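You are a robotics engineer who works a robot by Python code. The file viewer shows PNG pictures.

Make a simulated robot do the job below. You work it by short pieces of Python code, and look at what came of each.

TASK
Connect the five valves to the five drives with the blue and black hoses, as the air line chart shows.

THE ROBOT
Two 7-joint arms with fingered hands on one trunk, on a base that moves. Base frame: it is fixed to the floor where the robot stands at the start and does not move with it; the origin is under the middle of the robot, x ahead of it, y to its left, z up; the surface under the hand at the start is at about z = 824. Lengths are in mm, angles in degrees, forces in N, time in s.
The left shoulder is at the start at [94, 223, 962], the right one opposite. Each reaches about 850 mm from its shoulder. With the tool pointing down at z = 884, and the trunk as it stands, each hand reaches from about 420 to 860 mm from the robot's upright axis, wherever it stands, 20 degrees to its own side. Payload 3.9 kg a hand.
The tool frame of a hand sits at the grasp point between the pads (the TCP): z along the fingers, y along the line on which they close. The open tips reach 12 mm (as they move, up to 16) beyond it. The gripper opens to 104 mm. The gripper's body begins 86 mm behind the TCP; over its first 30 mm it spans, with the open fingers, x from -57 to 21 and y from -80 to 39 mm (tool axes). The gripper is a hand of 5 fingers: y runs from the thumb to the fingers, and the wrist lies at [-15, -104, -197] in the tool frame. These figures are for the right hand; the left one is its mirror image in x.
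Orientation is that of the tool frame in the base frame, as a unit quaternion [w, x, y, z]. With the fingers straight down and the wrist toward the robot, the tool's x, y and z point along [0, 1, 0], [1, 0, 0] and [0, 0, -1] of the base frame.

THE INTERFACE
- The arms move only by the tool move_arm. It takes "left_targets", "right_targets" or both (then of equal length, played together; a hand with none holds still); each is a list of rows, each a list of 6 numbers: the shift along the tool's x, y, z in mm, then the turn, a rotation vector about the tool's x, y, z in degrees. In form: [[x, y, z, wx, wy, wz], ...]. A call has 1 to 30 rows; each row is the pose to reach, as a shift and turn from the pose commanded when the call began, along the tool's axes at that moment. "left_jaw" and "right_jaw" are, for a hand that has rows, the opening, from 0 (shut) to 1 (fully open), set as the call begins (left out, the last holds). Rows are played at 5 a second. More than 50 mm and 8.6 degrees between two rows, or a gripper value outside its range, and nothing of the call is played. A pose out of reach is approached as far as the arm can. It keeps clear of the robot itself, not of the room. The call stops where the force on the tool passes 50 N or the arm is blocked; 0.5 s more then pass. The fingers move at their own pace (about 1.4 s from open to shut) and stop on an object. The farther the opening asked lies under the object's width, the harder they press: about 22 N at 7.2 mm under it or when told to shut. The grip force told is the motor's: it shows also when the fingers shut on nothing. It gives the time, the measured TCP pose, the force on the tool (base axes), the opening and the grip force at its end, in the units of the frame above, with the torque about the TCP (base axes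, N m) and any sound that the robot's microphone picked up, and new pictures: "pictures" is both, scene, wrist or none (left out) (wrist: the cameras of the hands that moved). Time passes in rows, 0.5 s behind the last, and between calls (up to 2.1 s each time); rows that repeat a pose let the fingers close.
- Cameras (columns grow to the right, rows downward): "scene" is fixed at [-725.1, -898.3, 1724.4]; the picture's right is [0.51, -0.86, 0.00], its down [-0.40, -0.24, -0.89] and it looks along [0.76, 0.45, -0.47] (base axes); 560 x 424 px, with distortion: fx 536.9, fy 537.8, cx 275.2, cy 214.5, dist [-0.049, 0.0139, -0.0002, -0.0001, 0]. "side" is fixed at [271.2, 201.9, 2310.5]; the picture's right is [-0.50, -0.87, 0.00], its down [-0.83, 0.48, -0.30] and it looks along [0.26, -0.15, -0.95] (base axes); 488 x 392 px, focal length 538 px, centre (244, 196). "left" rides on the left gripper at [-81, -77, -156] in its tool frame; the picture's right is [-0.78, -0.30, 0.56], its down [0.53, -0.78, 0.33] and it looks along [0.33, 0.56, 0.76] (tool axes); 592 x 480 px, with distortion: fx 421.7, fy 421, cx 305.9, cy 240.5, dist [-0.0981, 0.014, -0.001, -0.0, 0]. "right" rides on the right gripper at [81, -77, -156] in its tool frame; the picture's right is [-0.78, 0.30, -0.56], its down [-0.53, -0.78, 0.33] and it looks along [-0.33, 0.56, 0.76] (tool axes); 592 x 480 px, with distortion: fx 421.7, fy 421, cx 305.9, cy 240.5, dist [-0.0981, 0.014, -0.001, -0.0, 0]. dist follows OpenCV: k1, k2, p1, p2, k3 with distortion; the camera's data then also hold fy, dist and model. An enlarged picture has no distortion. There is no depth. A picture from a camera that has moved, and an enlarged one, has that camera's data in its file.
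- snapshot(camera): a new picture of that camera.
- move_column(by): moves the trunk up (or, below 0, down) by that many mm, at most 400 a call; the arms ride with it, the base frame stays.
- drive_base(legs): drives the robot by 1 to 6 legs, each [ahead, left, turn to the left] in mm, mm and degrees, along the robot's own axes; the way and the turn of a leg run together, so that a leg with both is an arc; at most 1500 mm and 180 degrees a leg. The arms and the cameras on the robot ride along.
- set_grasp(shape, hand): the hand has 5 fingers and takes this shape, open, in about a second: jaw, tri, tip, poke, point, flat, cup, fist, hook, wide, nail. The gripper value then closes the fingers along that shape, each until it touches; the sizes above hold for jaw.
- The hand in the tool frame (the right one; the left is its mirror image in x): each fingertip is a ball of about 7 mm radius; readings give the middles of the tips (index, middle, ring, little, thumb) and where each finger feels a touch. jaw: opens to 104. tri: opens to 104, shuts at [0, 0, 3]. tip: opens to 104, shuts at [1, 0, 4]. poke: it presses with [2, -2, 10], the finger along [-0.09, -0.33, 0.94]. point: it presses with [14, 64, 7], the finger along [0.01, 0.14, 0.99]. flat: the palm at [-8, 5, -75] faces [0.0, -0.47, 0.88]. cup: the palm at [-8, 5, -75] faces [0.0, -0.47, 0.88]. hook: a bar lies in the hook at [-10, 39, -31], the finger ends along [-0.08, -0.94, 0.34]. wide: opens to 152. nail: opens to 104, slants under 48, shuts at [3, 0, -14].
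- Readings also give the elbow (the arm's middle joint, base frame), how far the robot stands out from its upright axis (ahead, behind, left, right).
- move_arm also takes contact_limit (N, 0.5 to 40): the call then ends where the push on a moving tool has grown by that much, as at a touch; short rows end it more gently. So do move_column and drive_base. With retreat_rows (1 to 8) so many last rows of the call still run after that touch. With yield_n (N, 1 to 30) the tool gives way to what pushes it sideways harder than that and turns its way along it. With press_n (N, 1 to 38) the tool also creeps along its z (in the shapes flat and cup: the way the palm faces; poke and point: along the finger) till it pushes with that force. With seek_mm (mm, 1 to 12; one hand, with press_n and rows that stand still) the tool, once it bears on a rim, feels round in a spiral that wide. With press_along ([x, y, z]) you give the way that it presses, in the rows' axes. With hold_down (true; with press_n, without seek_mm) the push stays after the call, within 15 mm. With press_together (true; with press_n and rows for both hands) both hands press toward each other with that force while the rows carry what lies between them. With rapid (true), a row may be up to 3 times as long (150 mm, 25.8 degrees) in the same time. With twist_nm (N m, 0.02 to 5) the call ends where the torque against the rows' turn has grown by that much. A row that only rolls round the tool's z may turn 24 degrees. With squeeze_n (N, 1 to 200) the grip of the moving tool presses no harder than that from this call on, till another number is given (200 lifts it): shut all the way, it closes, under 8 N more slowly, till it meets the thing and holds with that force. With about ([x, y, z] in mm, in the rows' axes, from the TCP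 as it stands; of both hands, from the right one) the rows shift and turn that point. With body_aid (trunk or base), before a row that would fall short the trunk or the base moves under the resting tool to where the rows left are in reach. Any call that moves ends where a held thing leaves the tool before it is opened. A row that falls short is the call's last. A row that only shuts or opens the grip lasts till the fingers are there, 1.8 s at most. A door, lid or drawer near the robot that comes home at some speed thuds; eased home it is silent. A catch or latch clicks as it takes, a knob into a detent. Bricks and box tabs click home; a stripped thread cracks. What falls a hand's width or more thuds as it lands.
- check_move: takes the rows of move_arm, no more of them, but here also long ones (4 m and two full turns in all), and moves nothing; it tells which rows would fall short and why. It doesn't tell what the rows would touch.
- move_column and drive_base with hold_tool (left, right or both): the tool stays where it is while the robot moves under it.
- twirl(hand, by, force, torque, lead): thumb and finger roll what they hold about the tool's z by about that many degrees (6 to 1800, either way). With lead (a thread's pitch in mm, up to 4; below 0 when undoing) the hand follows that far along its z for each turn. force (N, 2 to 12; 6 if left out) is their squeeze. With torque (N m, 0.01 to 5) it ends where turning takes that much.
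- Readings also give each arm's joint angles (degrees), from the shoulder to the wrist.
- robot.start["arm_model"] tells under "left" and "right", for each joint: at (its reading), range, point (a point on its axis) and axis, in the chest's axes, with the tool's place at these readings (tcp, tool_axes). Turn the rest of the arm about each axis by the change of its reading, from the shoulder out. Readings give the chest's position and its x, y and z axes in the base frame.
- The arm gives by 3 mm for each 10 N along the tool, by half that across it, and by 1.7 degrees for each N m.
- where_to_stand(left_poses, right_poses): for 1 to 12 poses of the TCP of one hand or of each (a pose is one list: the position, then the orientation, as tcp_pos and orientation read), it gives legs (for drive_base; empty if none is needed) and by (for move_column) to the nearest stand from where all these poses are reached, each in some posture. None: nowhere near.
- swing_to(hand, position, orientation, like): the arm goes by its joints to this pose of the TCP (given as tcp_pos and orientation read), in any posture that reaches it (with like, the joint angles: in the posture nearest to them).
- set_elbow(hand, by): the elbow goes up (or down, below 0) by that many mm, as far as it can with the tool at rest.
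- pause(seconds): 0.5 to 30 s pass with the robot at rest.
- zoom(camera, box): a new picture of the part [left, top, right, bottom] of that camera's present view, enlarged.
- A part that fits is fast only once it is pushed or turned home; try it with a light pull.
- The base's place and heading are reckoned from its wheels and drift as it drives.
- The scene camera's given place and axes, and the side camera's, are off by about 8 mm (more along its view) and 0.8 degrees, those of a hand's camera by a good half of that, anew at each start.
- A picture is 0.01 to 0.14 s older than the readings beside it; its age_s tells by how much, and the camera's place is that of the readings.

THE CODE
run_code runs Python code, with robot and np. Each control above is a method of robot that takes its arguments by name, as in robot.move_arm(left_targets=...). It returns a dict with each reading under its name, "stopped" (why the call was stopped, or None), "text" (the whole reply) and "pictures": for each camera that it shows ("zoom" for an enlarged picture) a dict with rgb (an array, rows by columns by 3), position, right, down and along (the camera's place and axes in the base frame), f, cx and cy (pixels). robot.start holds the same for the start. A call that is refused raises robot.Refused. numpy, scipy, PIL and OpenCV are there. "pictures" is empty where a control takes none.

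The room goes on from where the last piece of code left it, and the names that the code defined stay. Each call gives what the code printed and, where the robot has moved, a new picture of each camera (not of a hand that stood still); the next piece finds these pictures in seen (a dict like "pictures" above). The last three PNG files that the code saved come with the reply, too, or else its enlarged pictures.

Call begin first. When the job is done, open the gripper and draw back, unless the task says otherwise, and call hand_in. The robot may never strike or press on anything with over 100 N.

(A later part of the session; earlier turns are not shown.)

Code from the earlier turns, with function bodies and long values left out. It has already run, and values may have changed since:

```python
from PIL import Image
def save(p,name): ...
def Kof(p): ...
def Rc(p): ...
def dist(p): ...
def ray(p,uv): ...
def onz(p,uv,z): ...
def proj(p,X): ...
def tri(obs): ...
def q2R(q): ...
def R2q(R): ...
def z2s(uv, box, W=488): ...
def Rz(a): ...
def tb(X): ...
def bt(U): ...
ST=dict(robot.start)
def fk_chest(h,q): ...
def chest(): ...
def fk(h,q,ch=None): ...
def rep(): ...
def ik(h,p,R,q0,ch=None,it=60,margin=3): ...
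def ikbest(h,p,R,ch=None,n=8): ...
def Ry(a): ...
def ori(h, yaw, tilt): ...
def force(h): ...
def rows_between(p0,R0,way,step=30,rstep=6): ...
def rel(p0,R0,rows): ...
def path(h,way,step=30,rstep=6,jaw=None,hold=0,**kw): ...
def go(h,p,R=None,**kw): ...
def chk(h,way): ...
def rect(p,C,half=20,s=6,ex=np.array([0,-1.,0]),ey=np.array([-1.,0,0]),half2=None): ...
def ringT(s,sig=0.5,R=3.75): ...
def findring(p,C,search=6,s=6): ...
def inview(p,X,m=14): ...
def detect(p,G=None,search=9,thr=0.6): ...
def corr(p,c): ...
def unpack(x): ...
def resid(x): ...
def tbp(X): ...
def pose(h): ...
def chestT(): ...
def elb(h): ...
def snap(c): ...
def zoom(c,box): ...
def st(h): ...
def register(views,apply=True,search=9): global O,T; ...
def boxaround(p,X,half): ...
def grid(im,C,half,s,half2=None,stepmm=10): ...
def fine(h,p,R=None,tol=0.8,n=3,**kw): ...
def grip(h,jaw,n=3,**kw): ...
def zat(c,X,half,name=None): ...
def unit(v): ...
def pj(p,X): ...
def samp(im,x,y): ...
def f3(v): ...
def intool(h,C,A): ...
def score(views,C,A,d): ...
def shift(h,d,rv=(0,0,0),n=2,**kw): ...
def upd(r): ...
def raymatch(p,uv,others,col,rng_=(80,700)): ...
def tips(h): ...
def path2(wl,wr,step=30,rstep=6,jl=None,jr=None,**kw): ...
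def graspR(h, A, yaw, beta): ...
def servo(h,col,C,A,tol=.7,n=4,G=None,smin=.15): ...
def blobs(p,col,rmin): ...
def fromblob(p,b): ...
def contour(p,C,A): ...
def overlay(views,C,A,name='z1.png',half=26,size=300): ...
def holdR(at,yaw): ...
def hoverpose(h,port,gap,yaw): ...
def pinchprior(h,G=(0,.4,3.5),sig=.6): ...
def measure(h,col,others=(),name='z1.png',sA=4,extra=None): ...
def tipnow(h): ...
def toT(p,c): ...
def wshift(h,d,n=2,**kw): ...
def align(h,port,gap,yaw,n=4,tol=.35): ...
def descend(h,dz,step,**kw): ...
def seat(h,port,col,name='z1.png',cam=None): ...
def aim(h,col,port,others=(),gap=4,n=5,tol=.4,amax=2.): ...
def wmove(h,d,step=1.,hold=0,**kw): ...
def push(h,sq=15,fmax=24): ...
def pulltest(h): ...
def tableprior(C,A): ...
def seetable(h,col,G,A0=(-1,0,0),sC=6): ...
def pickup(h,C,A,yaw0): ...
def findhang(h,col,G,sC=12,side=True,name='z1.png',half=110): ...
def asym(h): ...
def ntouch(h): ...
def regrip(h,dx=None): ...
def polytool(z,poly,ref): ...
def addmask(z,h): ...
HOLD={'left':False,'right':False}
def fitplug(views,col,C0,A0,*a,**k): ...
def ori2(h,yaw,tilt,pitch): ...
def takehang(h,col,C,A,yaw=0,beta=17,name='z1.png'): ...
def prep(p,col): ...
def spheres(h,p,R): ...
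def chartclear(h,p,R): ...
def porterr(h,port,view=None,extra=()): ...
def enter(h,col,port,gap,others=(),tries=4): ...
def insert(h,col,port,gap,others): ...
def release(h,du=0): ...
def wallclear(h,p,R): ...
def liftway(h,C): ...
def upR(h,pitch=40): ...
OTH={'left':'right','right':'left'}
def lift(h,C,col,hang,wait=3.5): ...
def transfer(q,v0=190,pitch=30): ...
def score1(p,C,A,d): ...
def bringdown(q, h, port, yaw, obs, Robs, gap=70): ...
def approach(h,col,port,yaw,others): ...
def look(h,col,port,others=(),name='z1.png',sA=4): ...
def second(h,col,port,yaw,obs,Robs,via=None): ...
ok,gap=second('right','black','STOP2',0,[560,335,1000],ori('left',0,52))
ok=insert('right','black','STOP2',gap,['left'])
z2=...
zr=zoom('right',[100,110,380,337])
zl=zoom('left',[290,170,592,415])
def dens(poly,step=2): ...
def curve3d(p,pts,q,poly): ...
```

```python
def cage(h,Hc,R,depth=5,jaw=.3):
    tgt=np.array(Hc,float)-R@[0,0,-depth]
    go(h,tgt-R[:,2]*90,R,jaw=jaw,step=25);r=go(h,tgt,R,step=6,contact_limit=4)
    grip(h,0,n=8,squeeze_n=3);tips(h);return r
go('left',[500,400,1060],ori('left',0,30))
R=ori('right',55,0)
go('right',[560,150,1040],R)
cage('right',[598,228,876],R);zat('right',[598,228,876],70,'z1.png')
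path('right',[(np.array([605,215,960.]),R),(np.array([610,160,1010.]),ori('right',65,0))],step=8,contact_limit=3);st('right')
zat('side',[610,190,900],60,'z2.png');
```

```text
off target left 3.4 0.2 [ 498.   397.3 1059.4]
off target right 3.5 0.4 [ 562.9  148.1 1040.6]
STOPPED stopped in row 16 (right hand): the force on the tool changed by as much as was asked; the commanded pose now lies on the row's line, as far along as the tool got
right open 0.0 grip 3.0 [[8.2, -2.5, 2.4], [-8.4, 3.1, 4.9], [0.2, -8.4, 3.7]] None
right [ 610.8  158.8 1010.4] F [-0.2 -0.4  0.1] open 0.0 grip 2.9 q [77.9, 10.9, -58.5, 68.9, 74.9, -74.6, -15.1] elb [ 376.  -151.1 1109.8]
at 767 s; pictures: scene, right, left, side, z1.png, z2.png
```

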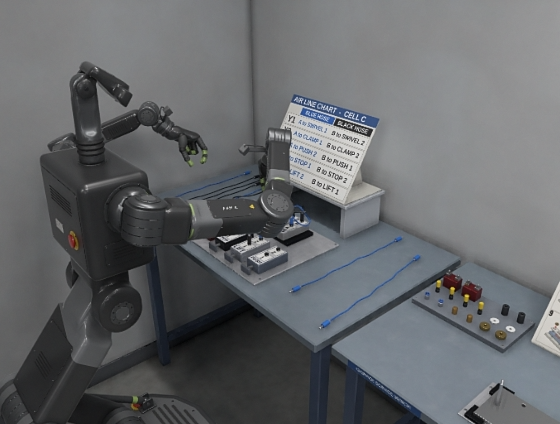

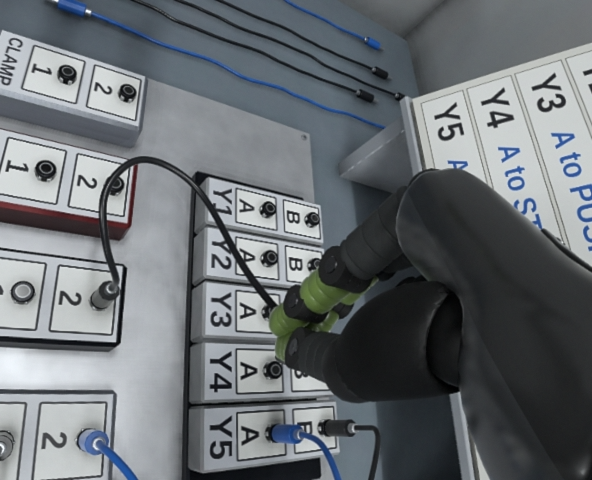

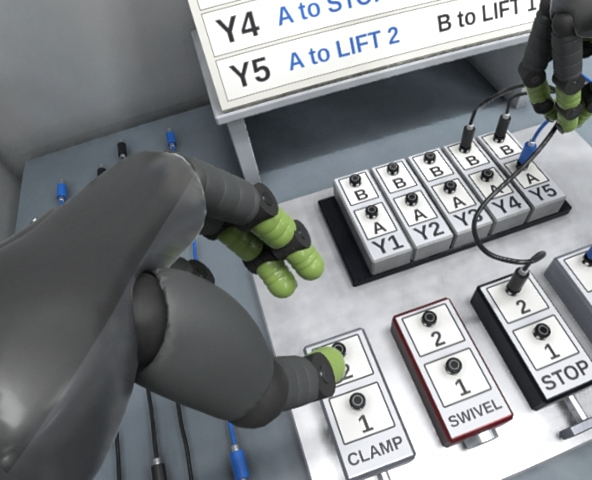

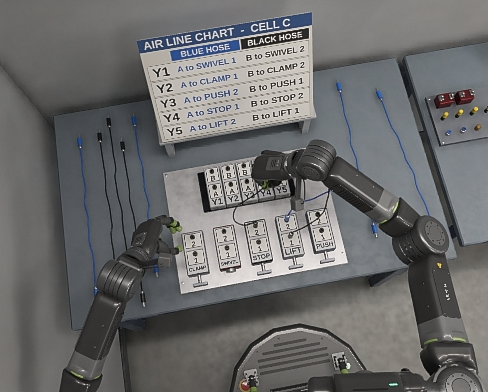

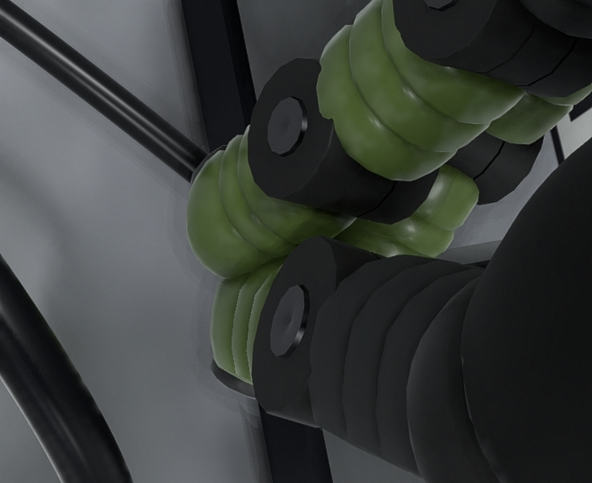

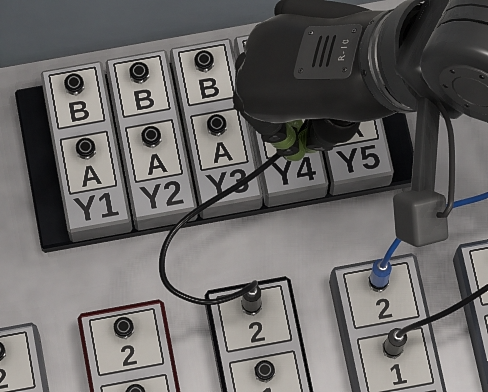

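```python
path('right',[(np.array([595,70,1000.]),ori('right',65,10)),(np.array([590,30,965.]),ori('right',65,20))],step=8,contact_limit=3);st('right')
upd(robot.pause(seconds=2))
grip('right',.35,n=4);p,R=pose('right');go('right',p-R[:,2]*80,R,step=10,contact_limit=4)
go('right',[500,-90,1040],ori('right',40,25))
zat('side',[610,130,900],65,'z2.png');
```

```text
STOPPED stopped in row 11 (right hand): the force on the tool changed by as much as was asked; the commanded pose now lies on the row's line, as far along as the tool got
right [ 597.2   85.6 1000.3] F [ 1.1  1.4 -1.7] open 0.0 grip 2.9 q [74.5, 20.3, -54.5, 71.3, 84.5, -79.2, -19.2] elb [ 362.  -202.5 1096.6]
STOPPED stopped in row 4 (right hand): the force on the tool changed by as much as was asked; the commanded pose now lies on the row's line, as far along as the tool got
at 779 s; pictures: scene, right, side, z2.png
```

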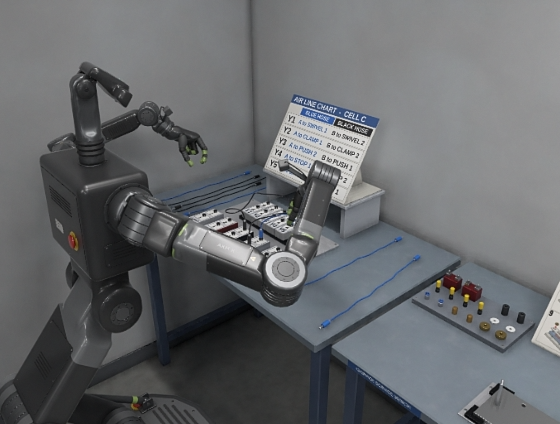

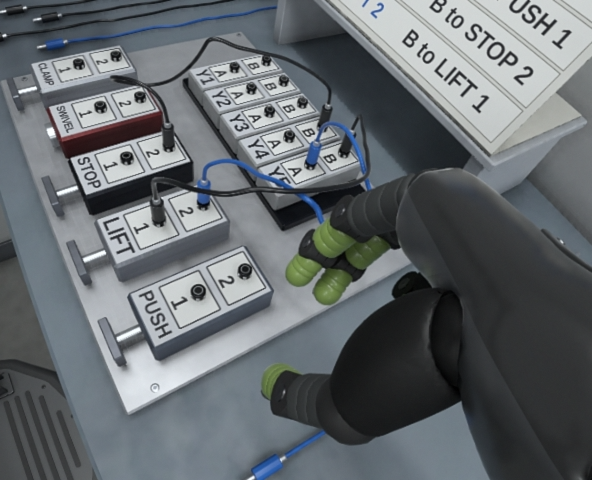

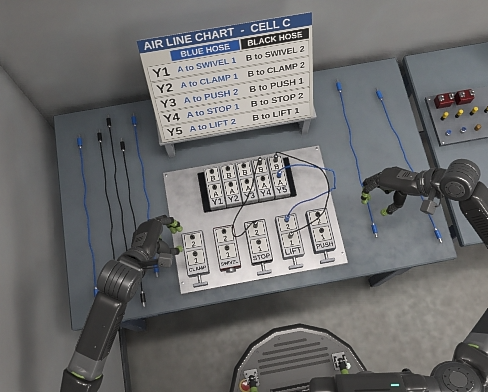

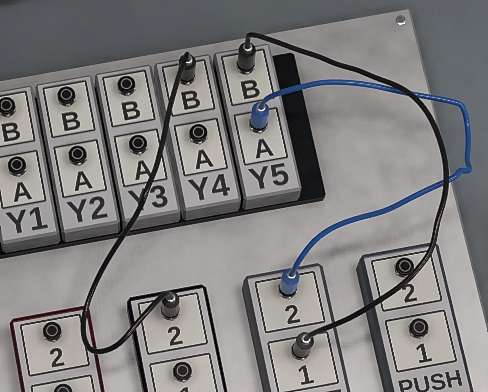

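```python
def view_table(h,col,G,yaw=None):
    s=1 if h=='right' else -1
    upd(robot.set_grasp(shape='tip',hand=h));HOLD[h]=False
    p=[G[0]+35,G[1]-s*10,900];R=ori(h,s*75,0);assert h=='right' or wallclear(h,p,R)>20
    path(h,[(np.array(p)+[0,0,70],R),(np.array(p,float),R)],jaw=.28)
    return seetable(h,col,G)
C,A,s=view_table('right','blue',[482,-138]);assert s>.3
pickup('right',C,A,90)
C,A,s,mv=lift('right',C,'blue',[535,270,1480])
```

```text
off target right 3.2 0.4 [ 516.4 -145.7  897.9]
  table plug [ 483.7 -133.   827.4] [-1.0, 0.005, 0.024] 0.62
  touch [ 483.7 -132.   832.9] [0.1 0.  1.7] True
right open 10.7 grip 5.4 [[1.2, 13.5, 4.0], [-8.0, -3.5, -57.7], [0.0, -10.1, 3.0]] [[2.2, 10.2, 6.8], None, None, None, [1.0, -3.6, 4.7]]
right open 10.6 grip 5.1 [[1.2, 13.5, 4.0], [-8.0, -3.5, -57.7], [0.4, -9.4, 2.6]] [[1.0, 7.7, 5.7], None, None, None, [-0.4, -3.9, 4.3]]
right open 9.0 grip 3.1 [[1.4, 13.3, 4.4], [-7.9, -3.1, -53.7], [0.6, -10.1, 3.1]] [[1.1, 7.9, 6.0], None, None, None, [0.0, -3.4, 6.7]]
right open 9.1 grip 3.4 [[1.4, 13.3, 4.4], [-7.9, -3.1, -53.7], [0.6, -10.1, 3.1]] [[1.3, 8.1, 5.5], None, None, None, [0.3, -3.1, 5.8]]
right [ 536.4  268.5 1479.9] F [ 0.5  0.2 -1. ] open 9.1 grip 3.4 q [106.7, 12.4, -55.4, 83.4, 63.4, -45.8, 120.2] elb [ 371.  -156.8 1273.7]
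  hang [ 540.3  282.5 1019. ] -> [ 539.9  282.8 1019.9] [-0.011, 0.038, -0.999] [0.53, 0.42]
at 811 s; pictures: scene, right, left, side, z1.png
```

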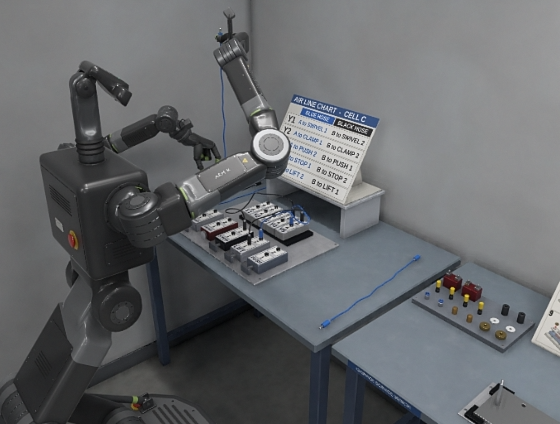

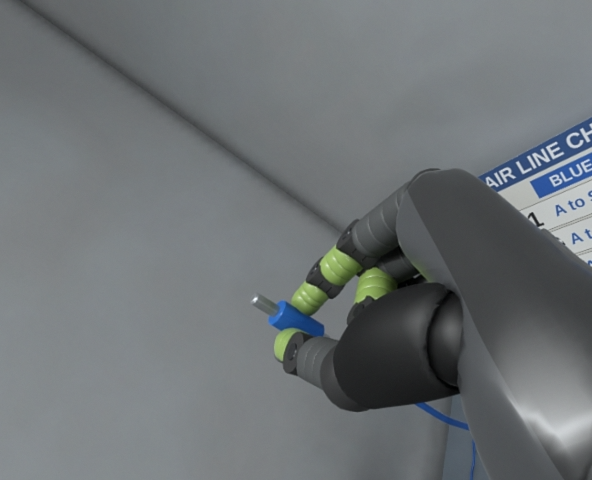

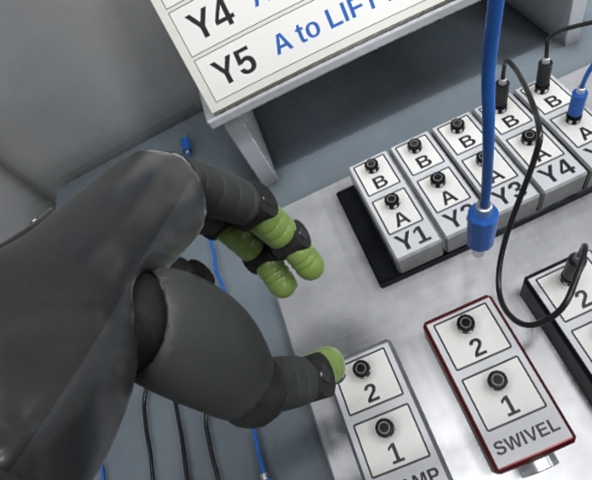

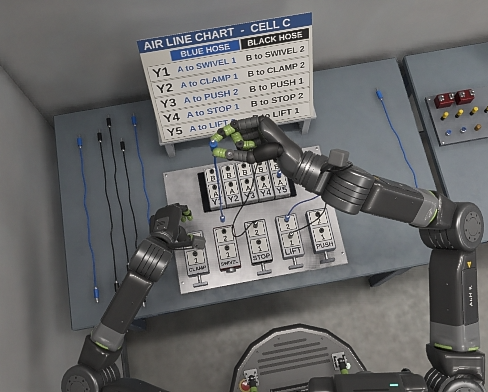

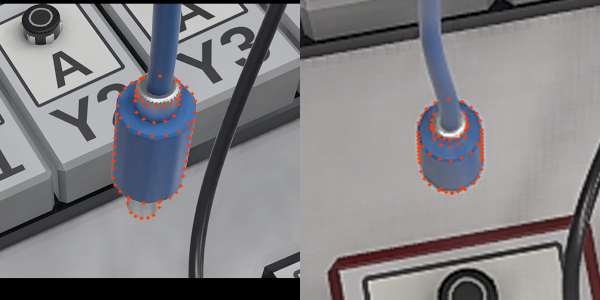

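```python
def transfer(q,v0=190,pitch=30,top=1455):
    h=OTH[q];s=1 if q=='right' else -1
    W={q:[(np.array([525,v0-s*40,1200.]),ori2(q,0,0,50)),(np.array([520,v0-s*50,1350.]),ori2(q,0,-20,90)),(np.array([530,v0,top]),upR(q,pitch))],
       h:[(np.array([530,v0+s*210,1410.]),ori(h,0,90)),(np.array([520,v0+s*220,1320.]),ori(h,0,90)),(np.array([510,v0+s*200,1240.]),ori(h,0,95))]}
    assert min(wallclear('left',*w) for w in W['left'])>40
    r=path2(W['left'],W['right'],step=20,rstep=7);tips(q)
    if r['stopped']: return None
    grip(h,.35,n=3,squeeze_n=7);p,R=pose(h);go(h,p+[0,s*40,0],R,step=20)
    upd(robot.set_grasp(shape='tri',hand=h))
    go(h,[495,v0+s*125,1030],ori(h,0,22),jaw=.3)
    upd(robot.pause(seconds=9));tips(q)
    return pose(q)[0]+[-40,0,-440]
ok=takehang('left','blue',C,A,name='z2.png');print(ok);tips('right')
if ok:
    G=transfer('left',v0=235);print(G)
    C,A,s,mv=findhang('right','blue',G,sC=15,half=130,side=False)
```

```text
servo [-2.3  1.6  5.5] [0.271, 0.003, 0.963] 0.44
  servo [1.2 2.2 5.7] [0.266, -0.007, 0.964] 0.45
  servo [-0.6  0.9  2.5] [0.269, 0.003, 0.963] 0.45
left open 2.5 grip 4.9 [[-8.9, 10.2, 4.1], [8.9, 7.7, 4.6], [-0.2, -8.9, 3.2]] [[-5.2, 5.8, 2.6], [4.8, 5.0, 4.1], None, None, [-0.9, -3.4, 3.9]]
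  regrip -0.8
left open 4.3 grip 5.0 [[-9.1, 9.1, 4.6], [9.5, 5.7, 3.3], [-0.2, -12.2, 2.6]] [[-6.5, 4.0, 3.9], [4.2, 3.5, 8.9], None, None, [-1.9, -6.8, 2.7]]
  regrip -1.1
left open 3.3 grip 5.7 [[-8.8, 10.3, 4.4], [8.9, 5.9, 3.2], [0.2, -10.7, 2.4]] [[-7.8, 4.8, 4.1], [3.6, 2.3, 7.8], None, None, [-1.8, -6.2, 3.3]]
  regrip -1.5
left open 6.5 grip 6.5 [[-9.3, 9.3, 4.0], [9.0, 9.5, 3.0], [-0.6, -9.7, 3.1]] [[-4.8, 6.6, 2.5], [4.5, 4.6, 5.2], None, None, [-2.4, -4.3, 3.7]]
  in hand [-2.7  1.3 -1.8] [0.257, -0.011, 0.966] tip [ 3.8  1.1 22.9] [0.43]
True
right open 9.1 grip 3.3 [[1.4, 13.3, 4.4], [-7.9, -3.1, -53.7], [0.6, -10.1, 3.1]] [[0.4, 8.5, 6.5], None, None, None, [0.3, -3.2, 5.7]]
left open 5.7 grip 7.4 [[-9.7, 8.9, 4.2], [9.9, 8.3, 3.8], [1.3, -9.7, 1.5]] [[-4.3, 7.1, 3.2], [5.1, 5.4, 3.6], None, None, [-0.9, -3.6, 2.3]]
left open 5.7 grip 5.0 [[-9.7, 8.9, 4.2], [9.4, 9.5, 3.6], [0.5, -11.1, 2.8]] [[-5.2, 5.0, 2.7], [5.0, 5.1, 4.2], None, None, [0.2, -5.1, 2.7]]
[ 488.   237.6 1016.1]
  hang [ 490.2  239.7 1003.7] -> [ 490.3  238.7 1005.8] [-0.055, 0.014, -0.998] [0.57]
at 865 s; pictures: scene, right, left, side, z2.png, z1.png
```

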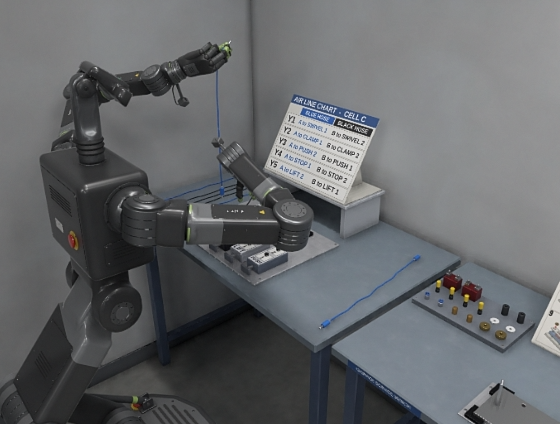

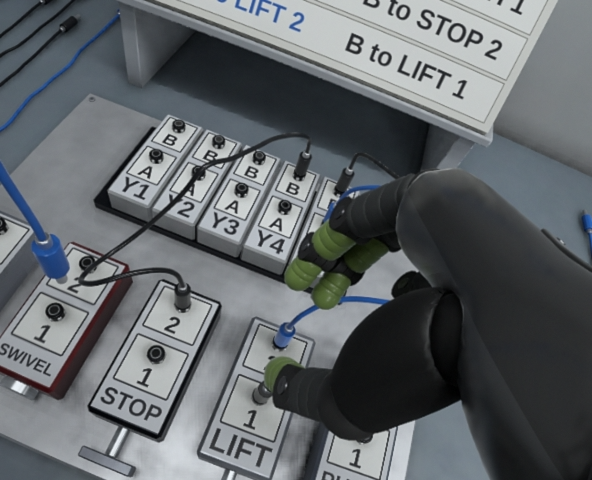

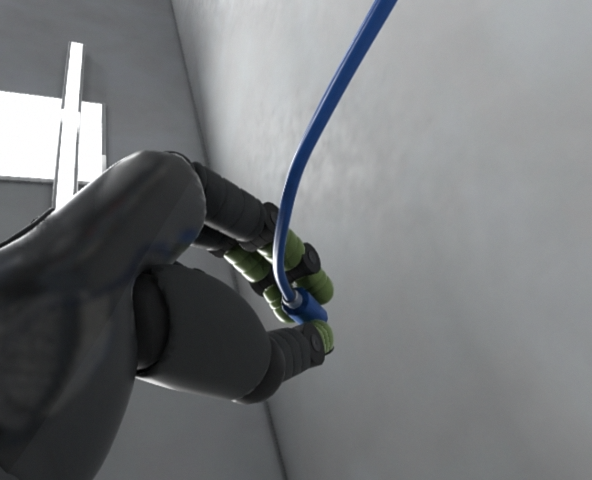

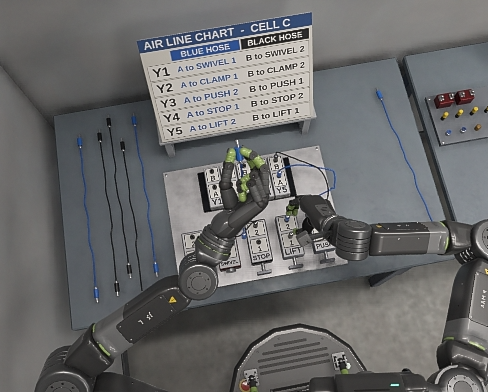

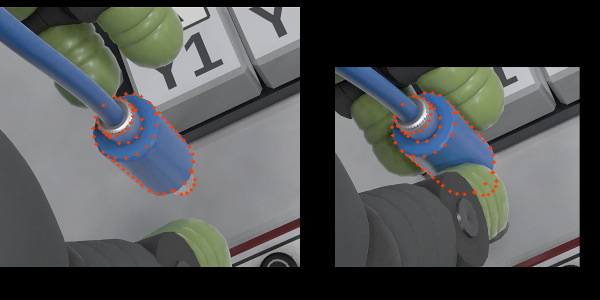

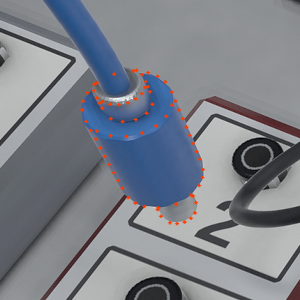

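```python
ok=takehang('right','blue',C,A,name='z2.png');print(ok);tips('left')
def bringdown2(q,port,yaw,obs,Robs,gap=70):
    # q (high) comes down to hover over port itself; the other hand observes
    h=OTH[q];s=1 if q=='right' else -1;pq,_=pose(q);ph,Rh=pose(h);obs=np.array(obs,float)
    p,R=hoverpose(q,port,gap,yaw);assert chartclear(q,p-[0,0,gap+14],R)>12
    W={q:[(pq+[0,-s*60,-90],ori2(q,0,-20,90)),(np.array([560,pq[1]-s*40,1200.]),ori2(q,0,10,45)),(p+[-25,-s*25,70],R),(p,R)],
       h:[(ph+[20,s*70,50],Rh),((ph+obs)/2+[0,s*90,50],Robs),(obs+[0,0,30],Robs),(obs,Robs)]}
    assert min(wallclear('left',*w) for w in W['left'])>40
    path2(W['left'],W['right'],step=18,rstep=6);tips(h);tips(q)
if ok:
    bringdown2('left','Y4A',0,[620,-20,1030],ori('right',12,47))
    d,a,s=look('left','blue','Y4A',['right'],sA=6)
```

```text
servo [2.4 2.  3.3] [-0.283, 0.026, 0.959] 0.38
  servo [-1.2  1.7  5.1] [-0.279, 0.014, 0.96] 0.42
right open 4.0 grip 5.9 [[9.4, 8.6, 4.4], [-7.8, 9.0, 4.6], [-0.6, -10.8, 3.4]] [[6.0, 4.2, 3.3], [-4.3, 5.1, 6.6], None, None, [-0.6, -4.7, 2.7]]
  in hand [-0.7  0.1  4. ] [-0.268, -0.143, 0.953] tip [-7.6 -3.6 28.3] [0.29]
True
left open 6.2 grip 5.9 [[-9.7, 8.9, 4.2], [9.1, 8.6, 3.1], [0.5, -11.1, 2.8]] [[-5.2, 5.4, 3.0], [5.6, 3.3, 3.7], None, None, [-0.6, -4.7, 3.1]]
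right open 4.3 grip 5.1 [[9.4, 8.6, 4.4], [-9.2, 7.9, 3.6], [0.6, -11.0, 2.6]] [[5.9, 4.3, 3.1], [-5.0, 4.8, 4.2], None, None, [0.8, -5.0, 2.8]]
left open 4.2 grip 5.0 [[-9.7, 8.9, 4.2], [8.8, 8.9, 3.8], [-0.1, -10.3, 2.2]] [[-5.5, 4.8, 3.0], [6.5, 4.6, 5.1], None, None, [-0.3, -4.4, 3.2]]
  look Y4A ct [-1.3  2.2 -0.2] at [0.221, -0.023, 0.975] | d [-1.55, 0.98, -70.98] ang 2.0 sc [0.44, 0.49] rings [5, 6]
at 893 s; pictures: scene, right, left, side, z2.png, z1.png
```

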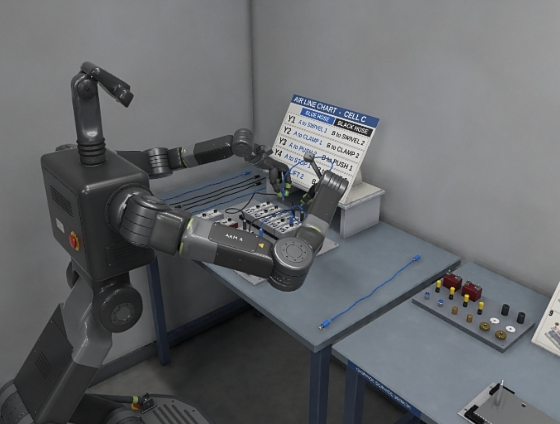

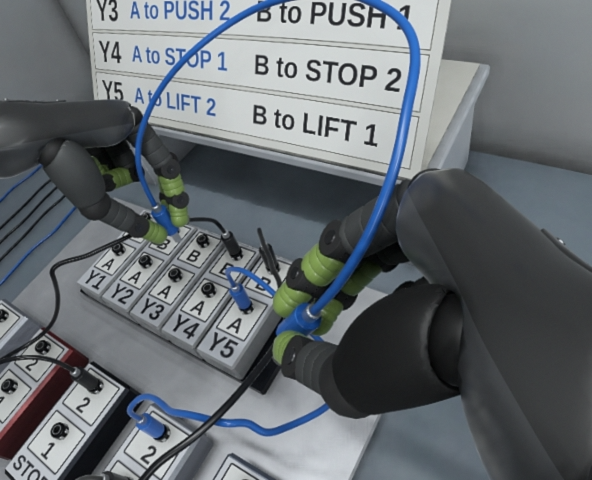

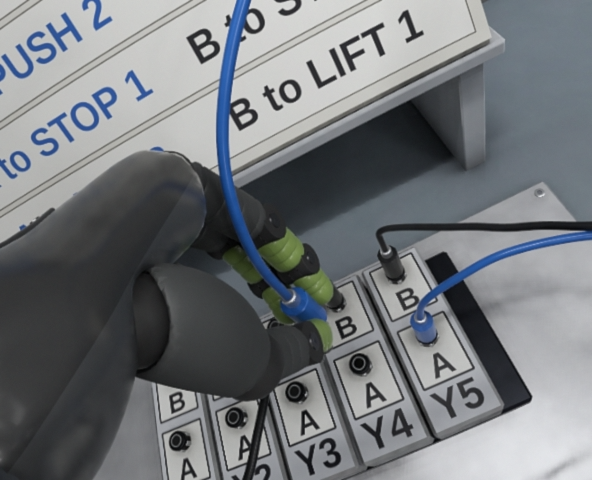

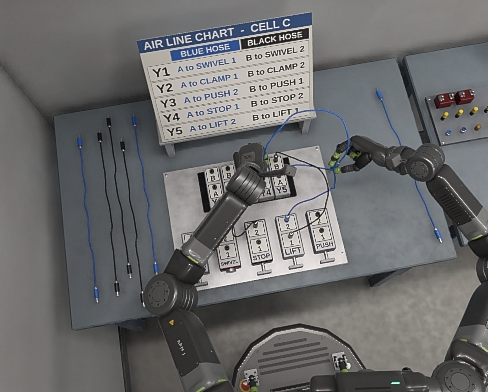

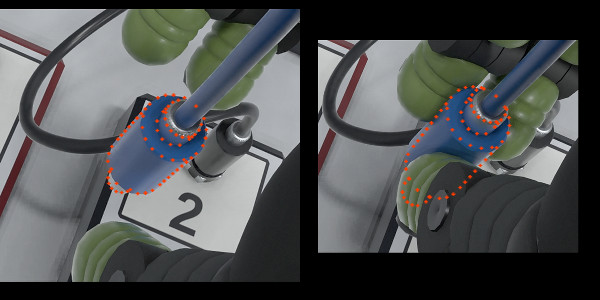

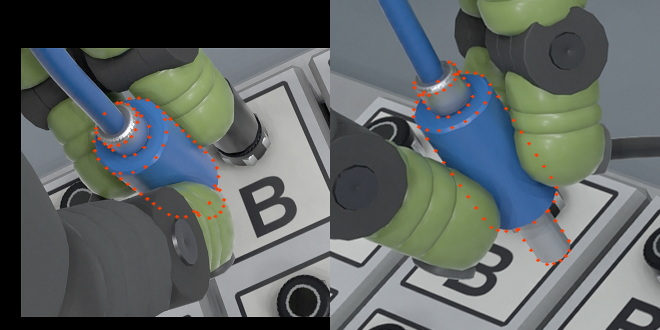

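```python
ok,gap=approach('left','blue','Y4A',0,['right']);print(ok,gap,force('left'))
if ok:
    ok=insert('left','blue','Y4A',gap,['right']);print(ok)
    if ok: release('left');st('left');tips('right')
```

```text
look Y4A ct [-1.2  2.4  0.1] at [0.218, -0.025, 0.976] | d [-1.67, 1.02, -70.66] ang 2.3 sc [0.44, 0.51] rings [5, 6]
  chart 78
  look Y4A ct [-1.3  2.2  0. ] at [0.221, -0.024, 0.975] | d [1.37, -1.33, -14.75] ang 0.1 sc [0.45, 0.39] rings [2, 3]
  look Y4A ct [-1.5  2.  -0.3] at [0.232, -0.013, 0.973] | d [-0.4, 0.58, -3.23] ang 0.9 sc [0.43, 0.47] rings [1, 1]
  look Y4A ct [-1.4  2.  -0.2] at [0.231, -0.014, 0.973] | d [-0.08, -0.07, -2.78] ang 0.9 sc [0.44, 0.47] rings [1, 1]
True 2.7781440604256886 [-0.6  0.5  0.4]
  enter: went 3.4 F [ 0.3 -0.4  3.1] 
  look Y4A ct [-1.6  2.3 -0.2] at [0.243, -0.007, 0.97] | d [-0.25, -0.74, 3.73] ang 1.8 sc [0.44, 0.43] rings [1, 1]
   push 8 went 4.5 F [-3.1  2.8  7.9] grip 14.9 1.6 [] 
   push 12 went 6.0 F [-2.9  3.1 11.2] grip 14.9 1.6 [] 
   push 15 went 6.3 F [-3.   2.2 12.4] grip 15.4 1.6 [] 
   push 18 went 8.6 F [-2.5  1.6 15.3] grip 15.1 1.8 [] 
   push 21 went 10.9 F [-1.1  1.  16.2] grip 14.9 2.1 ['heard: snap'] 
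   pull -6.6 rose 0.4 []
True
left [669.1 210.  947.3] F [-0.3  0.1  0.6] open 23.0 grip 0.1 q [67.6, 25.7, -58.8, 81.2, 44.4, -69.8, 51.0] elb [ 341.6  467.2 1064. ]
right open 4.3 grip 4.7 [[9.4, 8.6, 4.4], [-9.2, 7.9, 3.6], [0.6, -11.0, 2.6]] [[6.2, 4.3, 2.5], [-5.4, 4.1, 4.7], None, None, [0.8, -4.6, 2.8]]
at 915 s; pictures: scene, left, side, z1.png
```

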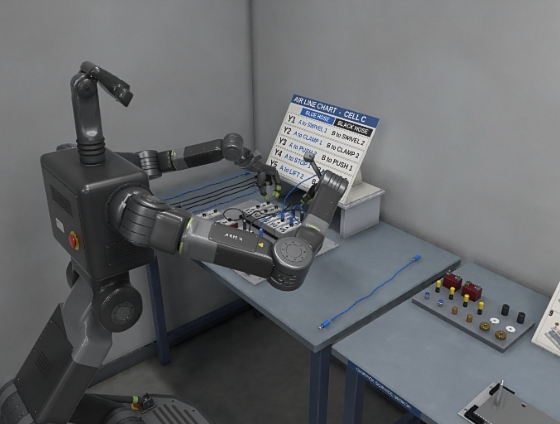

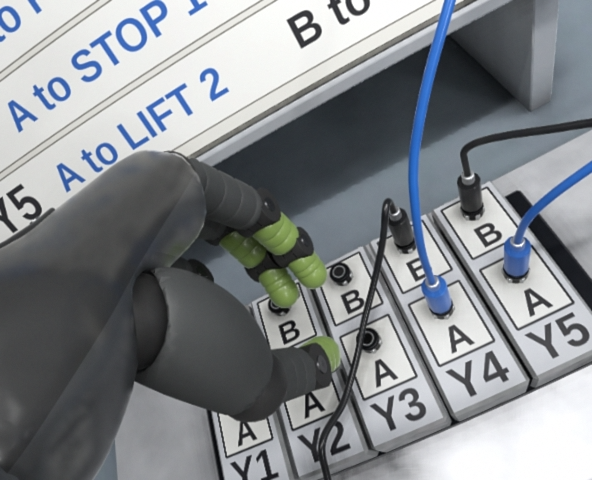

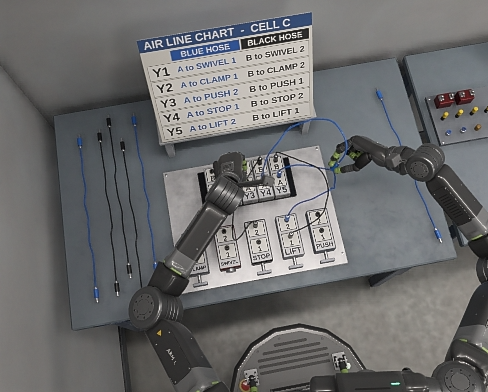

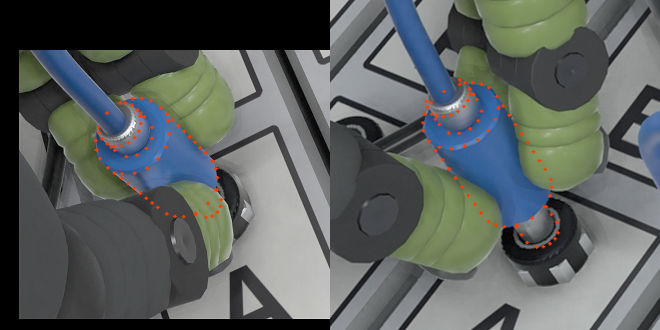

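```python
ok,gap=second('right','blue','STOP1',-15,[480,335,1000],ori('left',0,52),via=[540,60,1060]);print(ok,gap,force('right'))
if ok:
    ok=insert('right','blue','STOP1',gap,['left']);print(ok)
    if ok:
        release('right',du=-45);go('right',[430,40,1050],ori('right',10,30),contact_limit=8)
        z2=zat('side',[610,150,900],70,'z2.png')
```

```text
right open 4.3 grip 5.8 [[9.4, 8.6, 4.4], [-9.2, 7.9, 3.6], [0.6, -11.0, 2.6]] [[6.2, 3.8, 2.9], [-5.7, 4.1, 3.7], None, None, [1.3, -5.4, 2.8]]
  look STOP1 ct [-0.5  0.9  4.4] at [-0.221, -0.075, 0.972] | d [-0.65, -1.09, -70.37] ang 4.9 sc [0.39, 0.36] rings [9, 4]
  chart 240
  look STOP1 ct [-0.7  0.7  4.5] at [-0.21, -0.114, 0.971] | d [1.67, 1.78, -12.72] ang 2.7 sc [0.39, 0.31] rings [9, 5]
  look STOP1 ct [-0.5  0.3  4.9] at [-0.167, -0.172, 0.971] | d [1.47, -2.59, -3.75] ang 4.2 sc [0.38, 0.29] rings [8, 2]
  look STOP1 ct [-0.5  0.7  4.3] at [-0.215, -0.082, 0.973] | d [-3.72, 1.65, -4.42] ang 6.3 sc [0.41, 0.33] rings [8, 5]
  look STOP1 ct [-0.4  0.6  4.2] at [-0.21, -0.085, 0.974] | d [1.14, -0.37, -4.58] ang 0.6 sc [0.4, 0.39] rings [8, 2]
  look STOP1 ct [-0.3  0.5  3.8] at [-0.206, -0.09, 0.975] | d [0.3, -0.26, -4.59] ang 0.8 sc [0.41, 0.39] rings [8, 2]
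True 4.592016078525262 [0.1 0.1 0.4]
  enter: went 3.4 F [-0.5 -0.5  1.9] 
  look STOP1 ct [-0.3  0.9  4.2] at [-0.225, -0.083, 0.971] | d [-0.17, 0.44, 4.46] ang 0.4 sc [0.41, 0.38] rings [8, 2]
   push 8 went 4.0 F [-0.9 -2.5  8.5] grip 14.9 3.9 [] 
   push 12 went 5.9 F [-2.3 -1.9 11.7] grip 15.2 3.9 [] 
   push 15 went 6.9 F [-1.4 -2.6 12.6] grip 15.1 3.8 [] 
   push 18 went 11.5 F [-2.1 -2.4 12.6] grip 15.2 3.8 ['heard: snap'] 
   pull -5.9 rose 0.5 []
True
off target right 3.1 0.4 [ 427.8   37.9 1050.5]
at 952 s; pictures: scene, right, left, side, z1.png, z2.png
```

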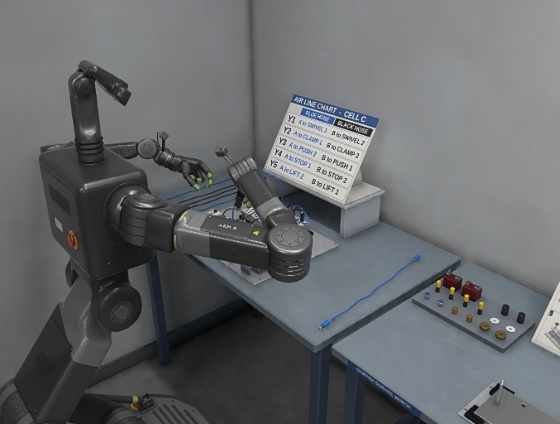

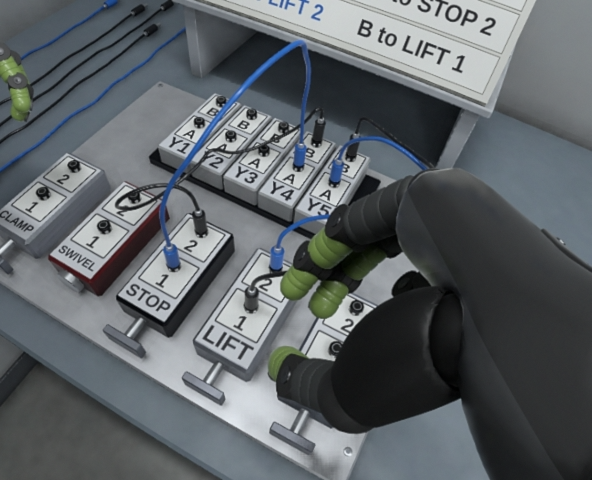

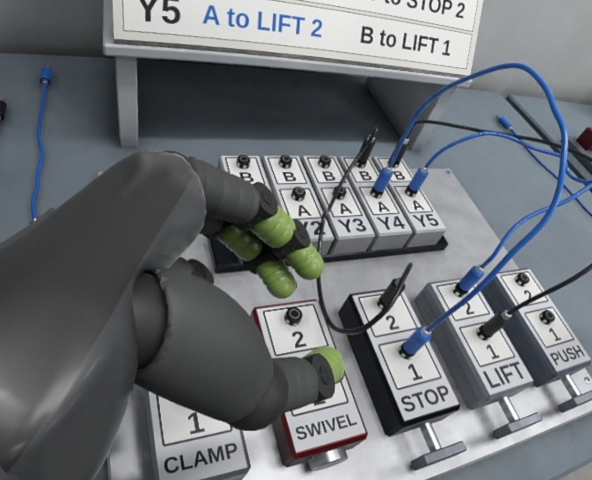

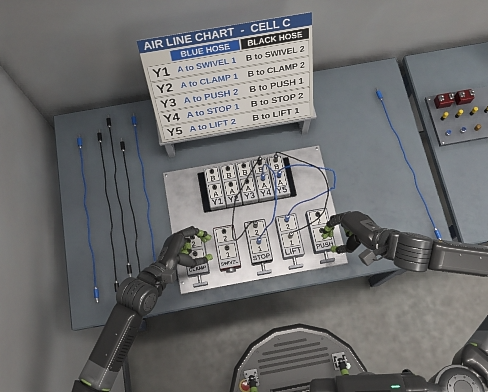

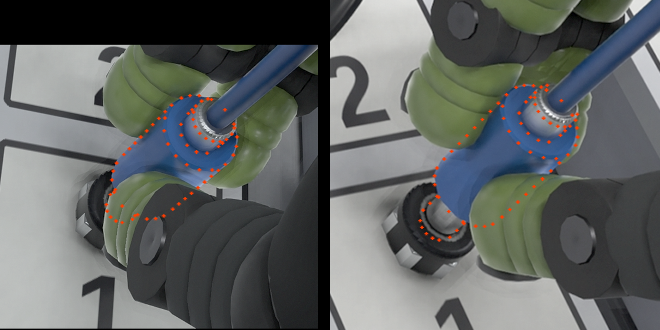

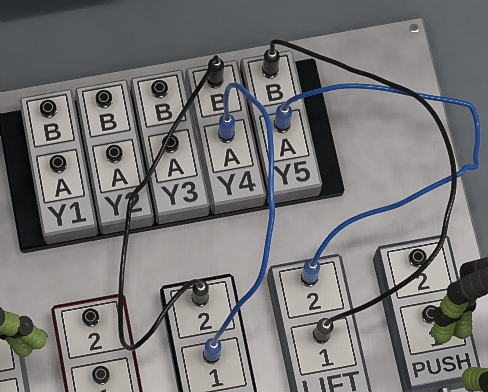

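```python
def transfer(q,v0=190,u0=480,pitch=30,top=1455):
    h=OTH[q];s=1 if q=='right' else -1
    W={q:[(np.array([u0+20,(pose(q)[0][1]+v0-s*40)/2,1200.]),ori2(q,0,0,50)),(np.array([u0,v0-s*40,1350.]),ori2(q,0,-20,90)),(np.array([u0,v0,top]),upR(q,pitch))],
       h:[(np.array([u0+10,v0+s*210,1410.]),ori(h,0,90)),(np.array([u0-20,v0+s*210,1320.]),ori(h,0,90)),(np.array([u0-40,v0+s*180,1230.]),ori(h,0,95))]}
    assert min(wallclear('left',*w) for w in W['left'])>40
    r=path2(W['left'],W['right'],step=20,rstep=7);tips(q)
    if r['stopped']: return None
    grip(h,.35,n=3,squeeze_n=7);p,R=pose(h);go(h,p+[0,s*40,0],R,step=20)
    upd(robot.set_grasp(shape='tri',hand=h))
    go(h,[u0-35,v0+s*120,1040],ori(h,0,22),jaw=.3)
    upd(robot.pause(seconds=9));tips(q)
    return pose(q)[0]+[-40,0,-448]
go('left',[470,420,1020],ori('left',-30,15))
C,A,s=view_table('left','black',[412,536]);assert s>.3;st('left')
pickup('left',C,A,-90);st('left')
go('right',[430,150,1120],ori('right',0,17))
C,A,s,mv=lift('left',C,'black',[480,320,1480])
```

```text
table plug [410.8 533.7 828.1] [-1.0, -0.01, 0.02] 0.5
left [448.4 547.5 898. ] F [-1.1 -0.4  0.6] open 27.3 grip 0.0 q [29.8, 70.3, -24.7, 84.5, 107.4, -81.6, -74.4] elb [ 131.9  649.6 1089.2]
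  touch [413.3 530.6 833.2] [ 0.5 -0.7  1.4] True
left open 3.4 grip 4.5 [[-1.0, 9.0, 4.7], [8.9, -3.7, -56.6], [-0.5, -12.7, 3.5]] [[-0.9, 5.3, 6.0], None, None, None, [-0.4, -7.8, 5.8]]
left open 3.4 grip 4.5 [[-1.0, 9.0, 4.7], [9.2, -1.8, -57.0], [-0.5, -12.7, 3.5]] [[-0.8, 4.0, 5.7], None, None, None, [-0.3, -8.3, 5.8]]
left [413.6 532.2 856.8] F [ 0.  -0.1 -0.2] open 3.4 grip 4.5 q [26.2, 70.1, -27.7, 86.4, 108.9, -83.9, -86.9] elb [ 125.   646.8 1078.4]
Traceback (most recent call last):
  File "code104", line 18, in <module>
    C,A,s,mv=lift('left',C,'black',[480,320,1480])
             ~~~~^^^^^^^^^^^^^^^^^^^^^^^^^^^^^^^^^
  File "code82", line 5, in lift
    assert ST[h+'_opening']>5 and ntouch(h)>=2
           ^^^^^^^^^^^^^^^^^^^^^^^^^^^^^^^^^^^
AssertionError
at 968 s; pictures: scene, right, left, side, z1.png
```

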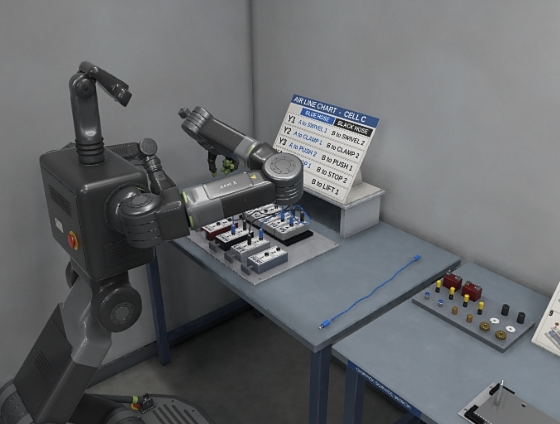

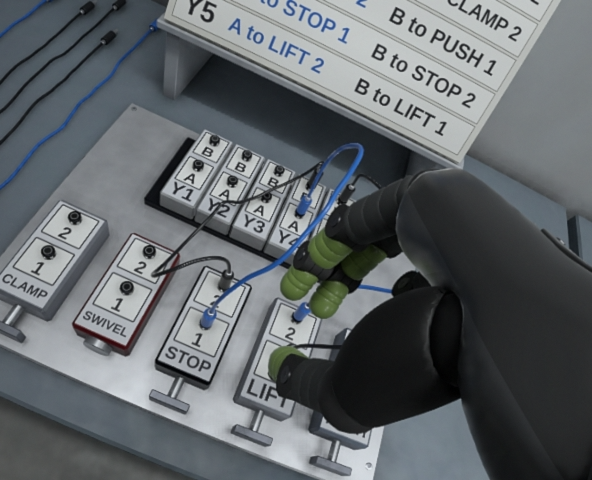

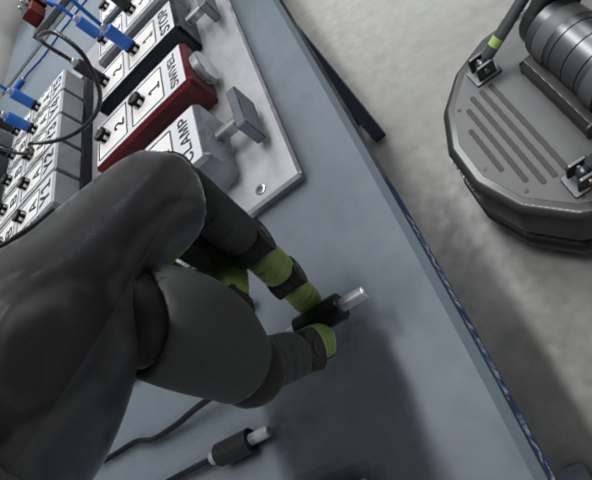

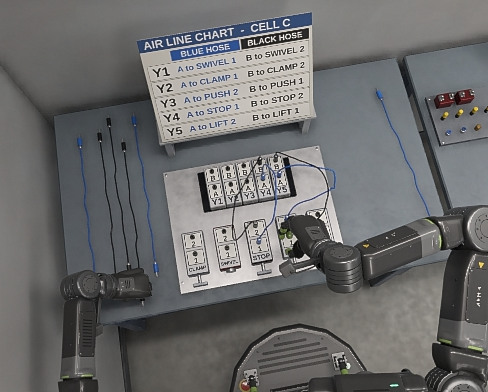

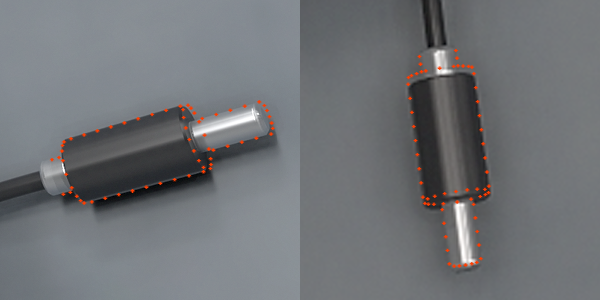

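```python
def tipgap(h):
    f=np.array(ST[h+'_fingertips']);return np.linalg.norm(f[0]-f[4])
def lift(h,C,col,hang,wait=3.5):
    q=OTH[h];s=1 if q=='right' else -1
    assert tipgap(h)>19.5 and ntouch(h)>=2
    grip(h,0,n=1,squeeze_n=3)
    w=liftway(h,C);assert h=='right' or min(wallclear(h,*x) for x in w)>15
    path(h,w[:2],step=22,rstep=5);path(h,w[2:],step=20,rstep=5);tips(h)
    W={h:[(np.array(hang,float),ori(h,0,90))],q:[(np.array(hang)+[-5,-s*95,-440],ori(q,0,17))]}
    path2(W['left'],W['right'],step=18,**{'jl' if q=='left' else 'jr':.3})
    upd(robot.pause(seconds=wait));tips(h)
    return findhang(q,col,pose(h)[0]+[0,-s*8,-459],name='z3.png')
print([round(wallclear('left',*x)) for x in liftway('left',C)])
C,A,s,mv=lift('left',C,'black',[480,320,1480])
ok=False
if s>.3 and mv<7: ok=takehang('right','black',C,A,name='z2.png');print(ok);tips('left')
if ok:
    G=transfer('right',v0=230);print(G)
    C,A,s,mv=findhang('left','black',G,sC=15,half=130,side=False)
```

```text
[49, 91, 89, 158]
off target left 4.2 0.5 [ 583.3  422.5 1080.2]
left open 2.6 grip 3.1 [[-0.7, 7.6, 5.3], [9.5, -2.6, -53.5], [-0.5, -12.7, 3.5]] [[-1.7, 4.2, 5.7], None, None, None, [-0.1, -7.3, 5.9]]
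left open 4.1 grip 3.0 [[-1.0, 7.6, 3.6], [9.5, -2.6, -53.5], [-1.4, -12.8, 3.7]] [[0.0, 3.8, 6.3], None, None, None, [-0.4, -8.5, 5.7]]
  hang [ 482.9  305.9 1024.8] -> [ 482.4  305.6 1025.9] [0.007, -0.031, -0.999] [0.53, 0.45]
off target right 3.8 0.4 [ 477.1  269.2 1031. ]
  servo [ 0.1 -1.2  6. ] [-0.272, -0.005, 0.962] 0.46
  servo [0.4 1.3 5. ] [-0.272, -0.006, 0.962] 0.46
right open 0.4 grip 4.6 [[10.0, 5.0, 4.6], [-8.8, 8.4, 3.3], [-1.7, -10.3, 2.7]] [[6.2, 3.0, 4.3], [-5.4, 3.9, 5.7], None, None, [-0.1, -6.3, 4.4]]
  regrip -1.1
right open 2.6 grip 4.9 [[9.7, 10.1, 5.0], [-8.4, 5.6, 4.5], [-0.4, -11.2, 2.9]] [[7.2, 6.2, 4.4], [-4.6, 3.5, 8.6], None, None, [1.5, -5.2, 4.4]]
  regrip 1.5
right open 2.0 grip 4.8 [[9.8, 9.2, 3.7], [-9.2, 5.9, 3.8], [0.1, -10.8, 3.5]] [[7.3, 6.3, 3.5], [-4.0, 2.9, 6.5], None, None, [1.0, -4.9, 4.1]]
  regrip 1.1
right open 3.8 grip 6.4 [[8.7, 11.1, 3.4], [-8.7, 6.2, 3.2], [-0.2, -8.9, 2.9]] [[6.9, 7.3, 3.1], [-4.1, 2.7, 7.0], None, None, [2.2, -3.4, 2.9]]
  in hand [2.1 1.6 2.2] [-0.203, -0.127, 0.971] tip [-3.1 -1.6 27. ] [0.36]
True
left open 2.3 grip 3.2 [[-0.1, 9.1, 5.1], [9.5, -2.6, -53.5], [-0.5, -12.6, 2.9]] [[-0.3, 4.4, 6.5], None, None, None, [-0.5, -7.0, 5.6]]
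off target left 102.2
off target right 139.4
right open 4.2 grip 7.3 [[8.7, 11.1, 3.4], [-8.8, 4.9, 4.0], [-0.3, -8.8, 2.7]] [[6.8, 7.4, 2.9], [-4.4, 3.5, 7.4], None, None, [2.2, -4.2, 2.2]]
off target left 3.1 0.5 [ 445.6  347.6 1041.9]
right open 4.0 grip 6.8 [[9.1, 12.1, 3.7], [-8.9, 2.8, 2.7], [-1.2, -7.9, 2.2]] [[7.6, 6.3, 4.3], [-3.3, 1.4, 4.4], None, None, [1.0, -3.2, 3.1]]
[447.1 191.8 873. ]
  hang [444.9 210.8 924.7] -> [444.2 211.9 927.1] [-0.078, 0.147, -0.986] [0.28]
at 1028 s; pictures: scene, right, left, side, z3.png, z2.png, z1.png
```

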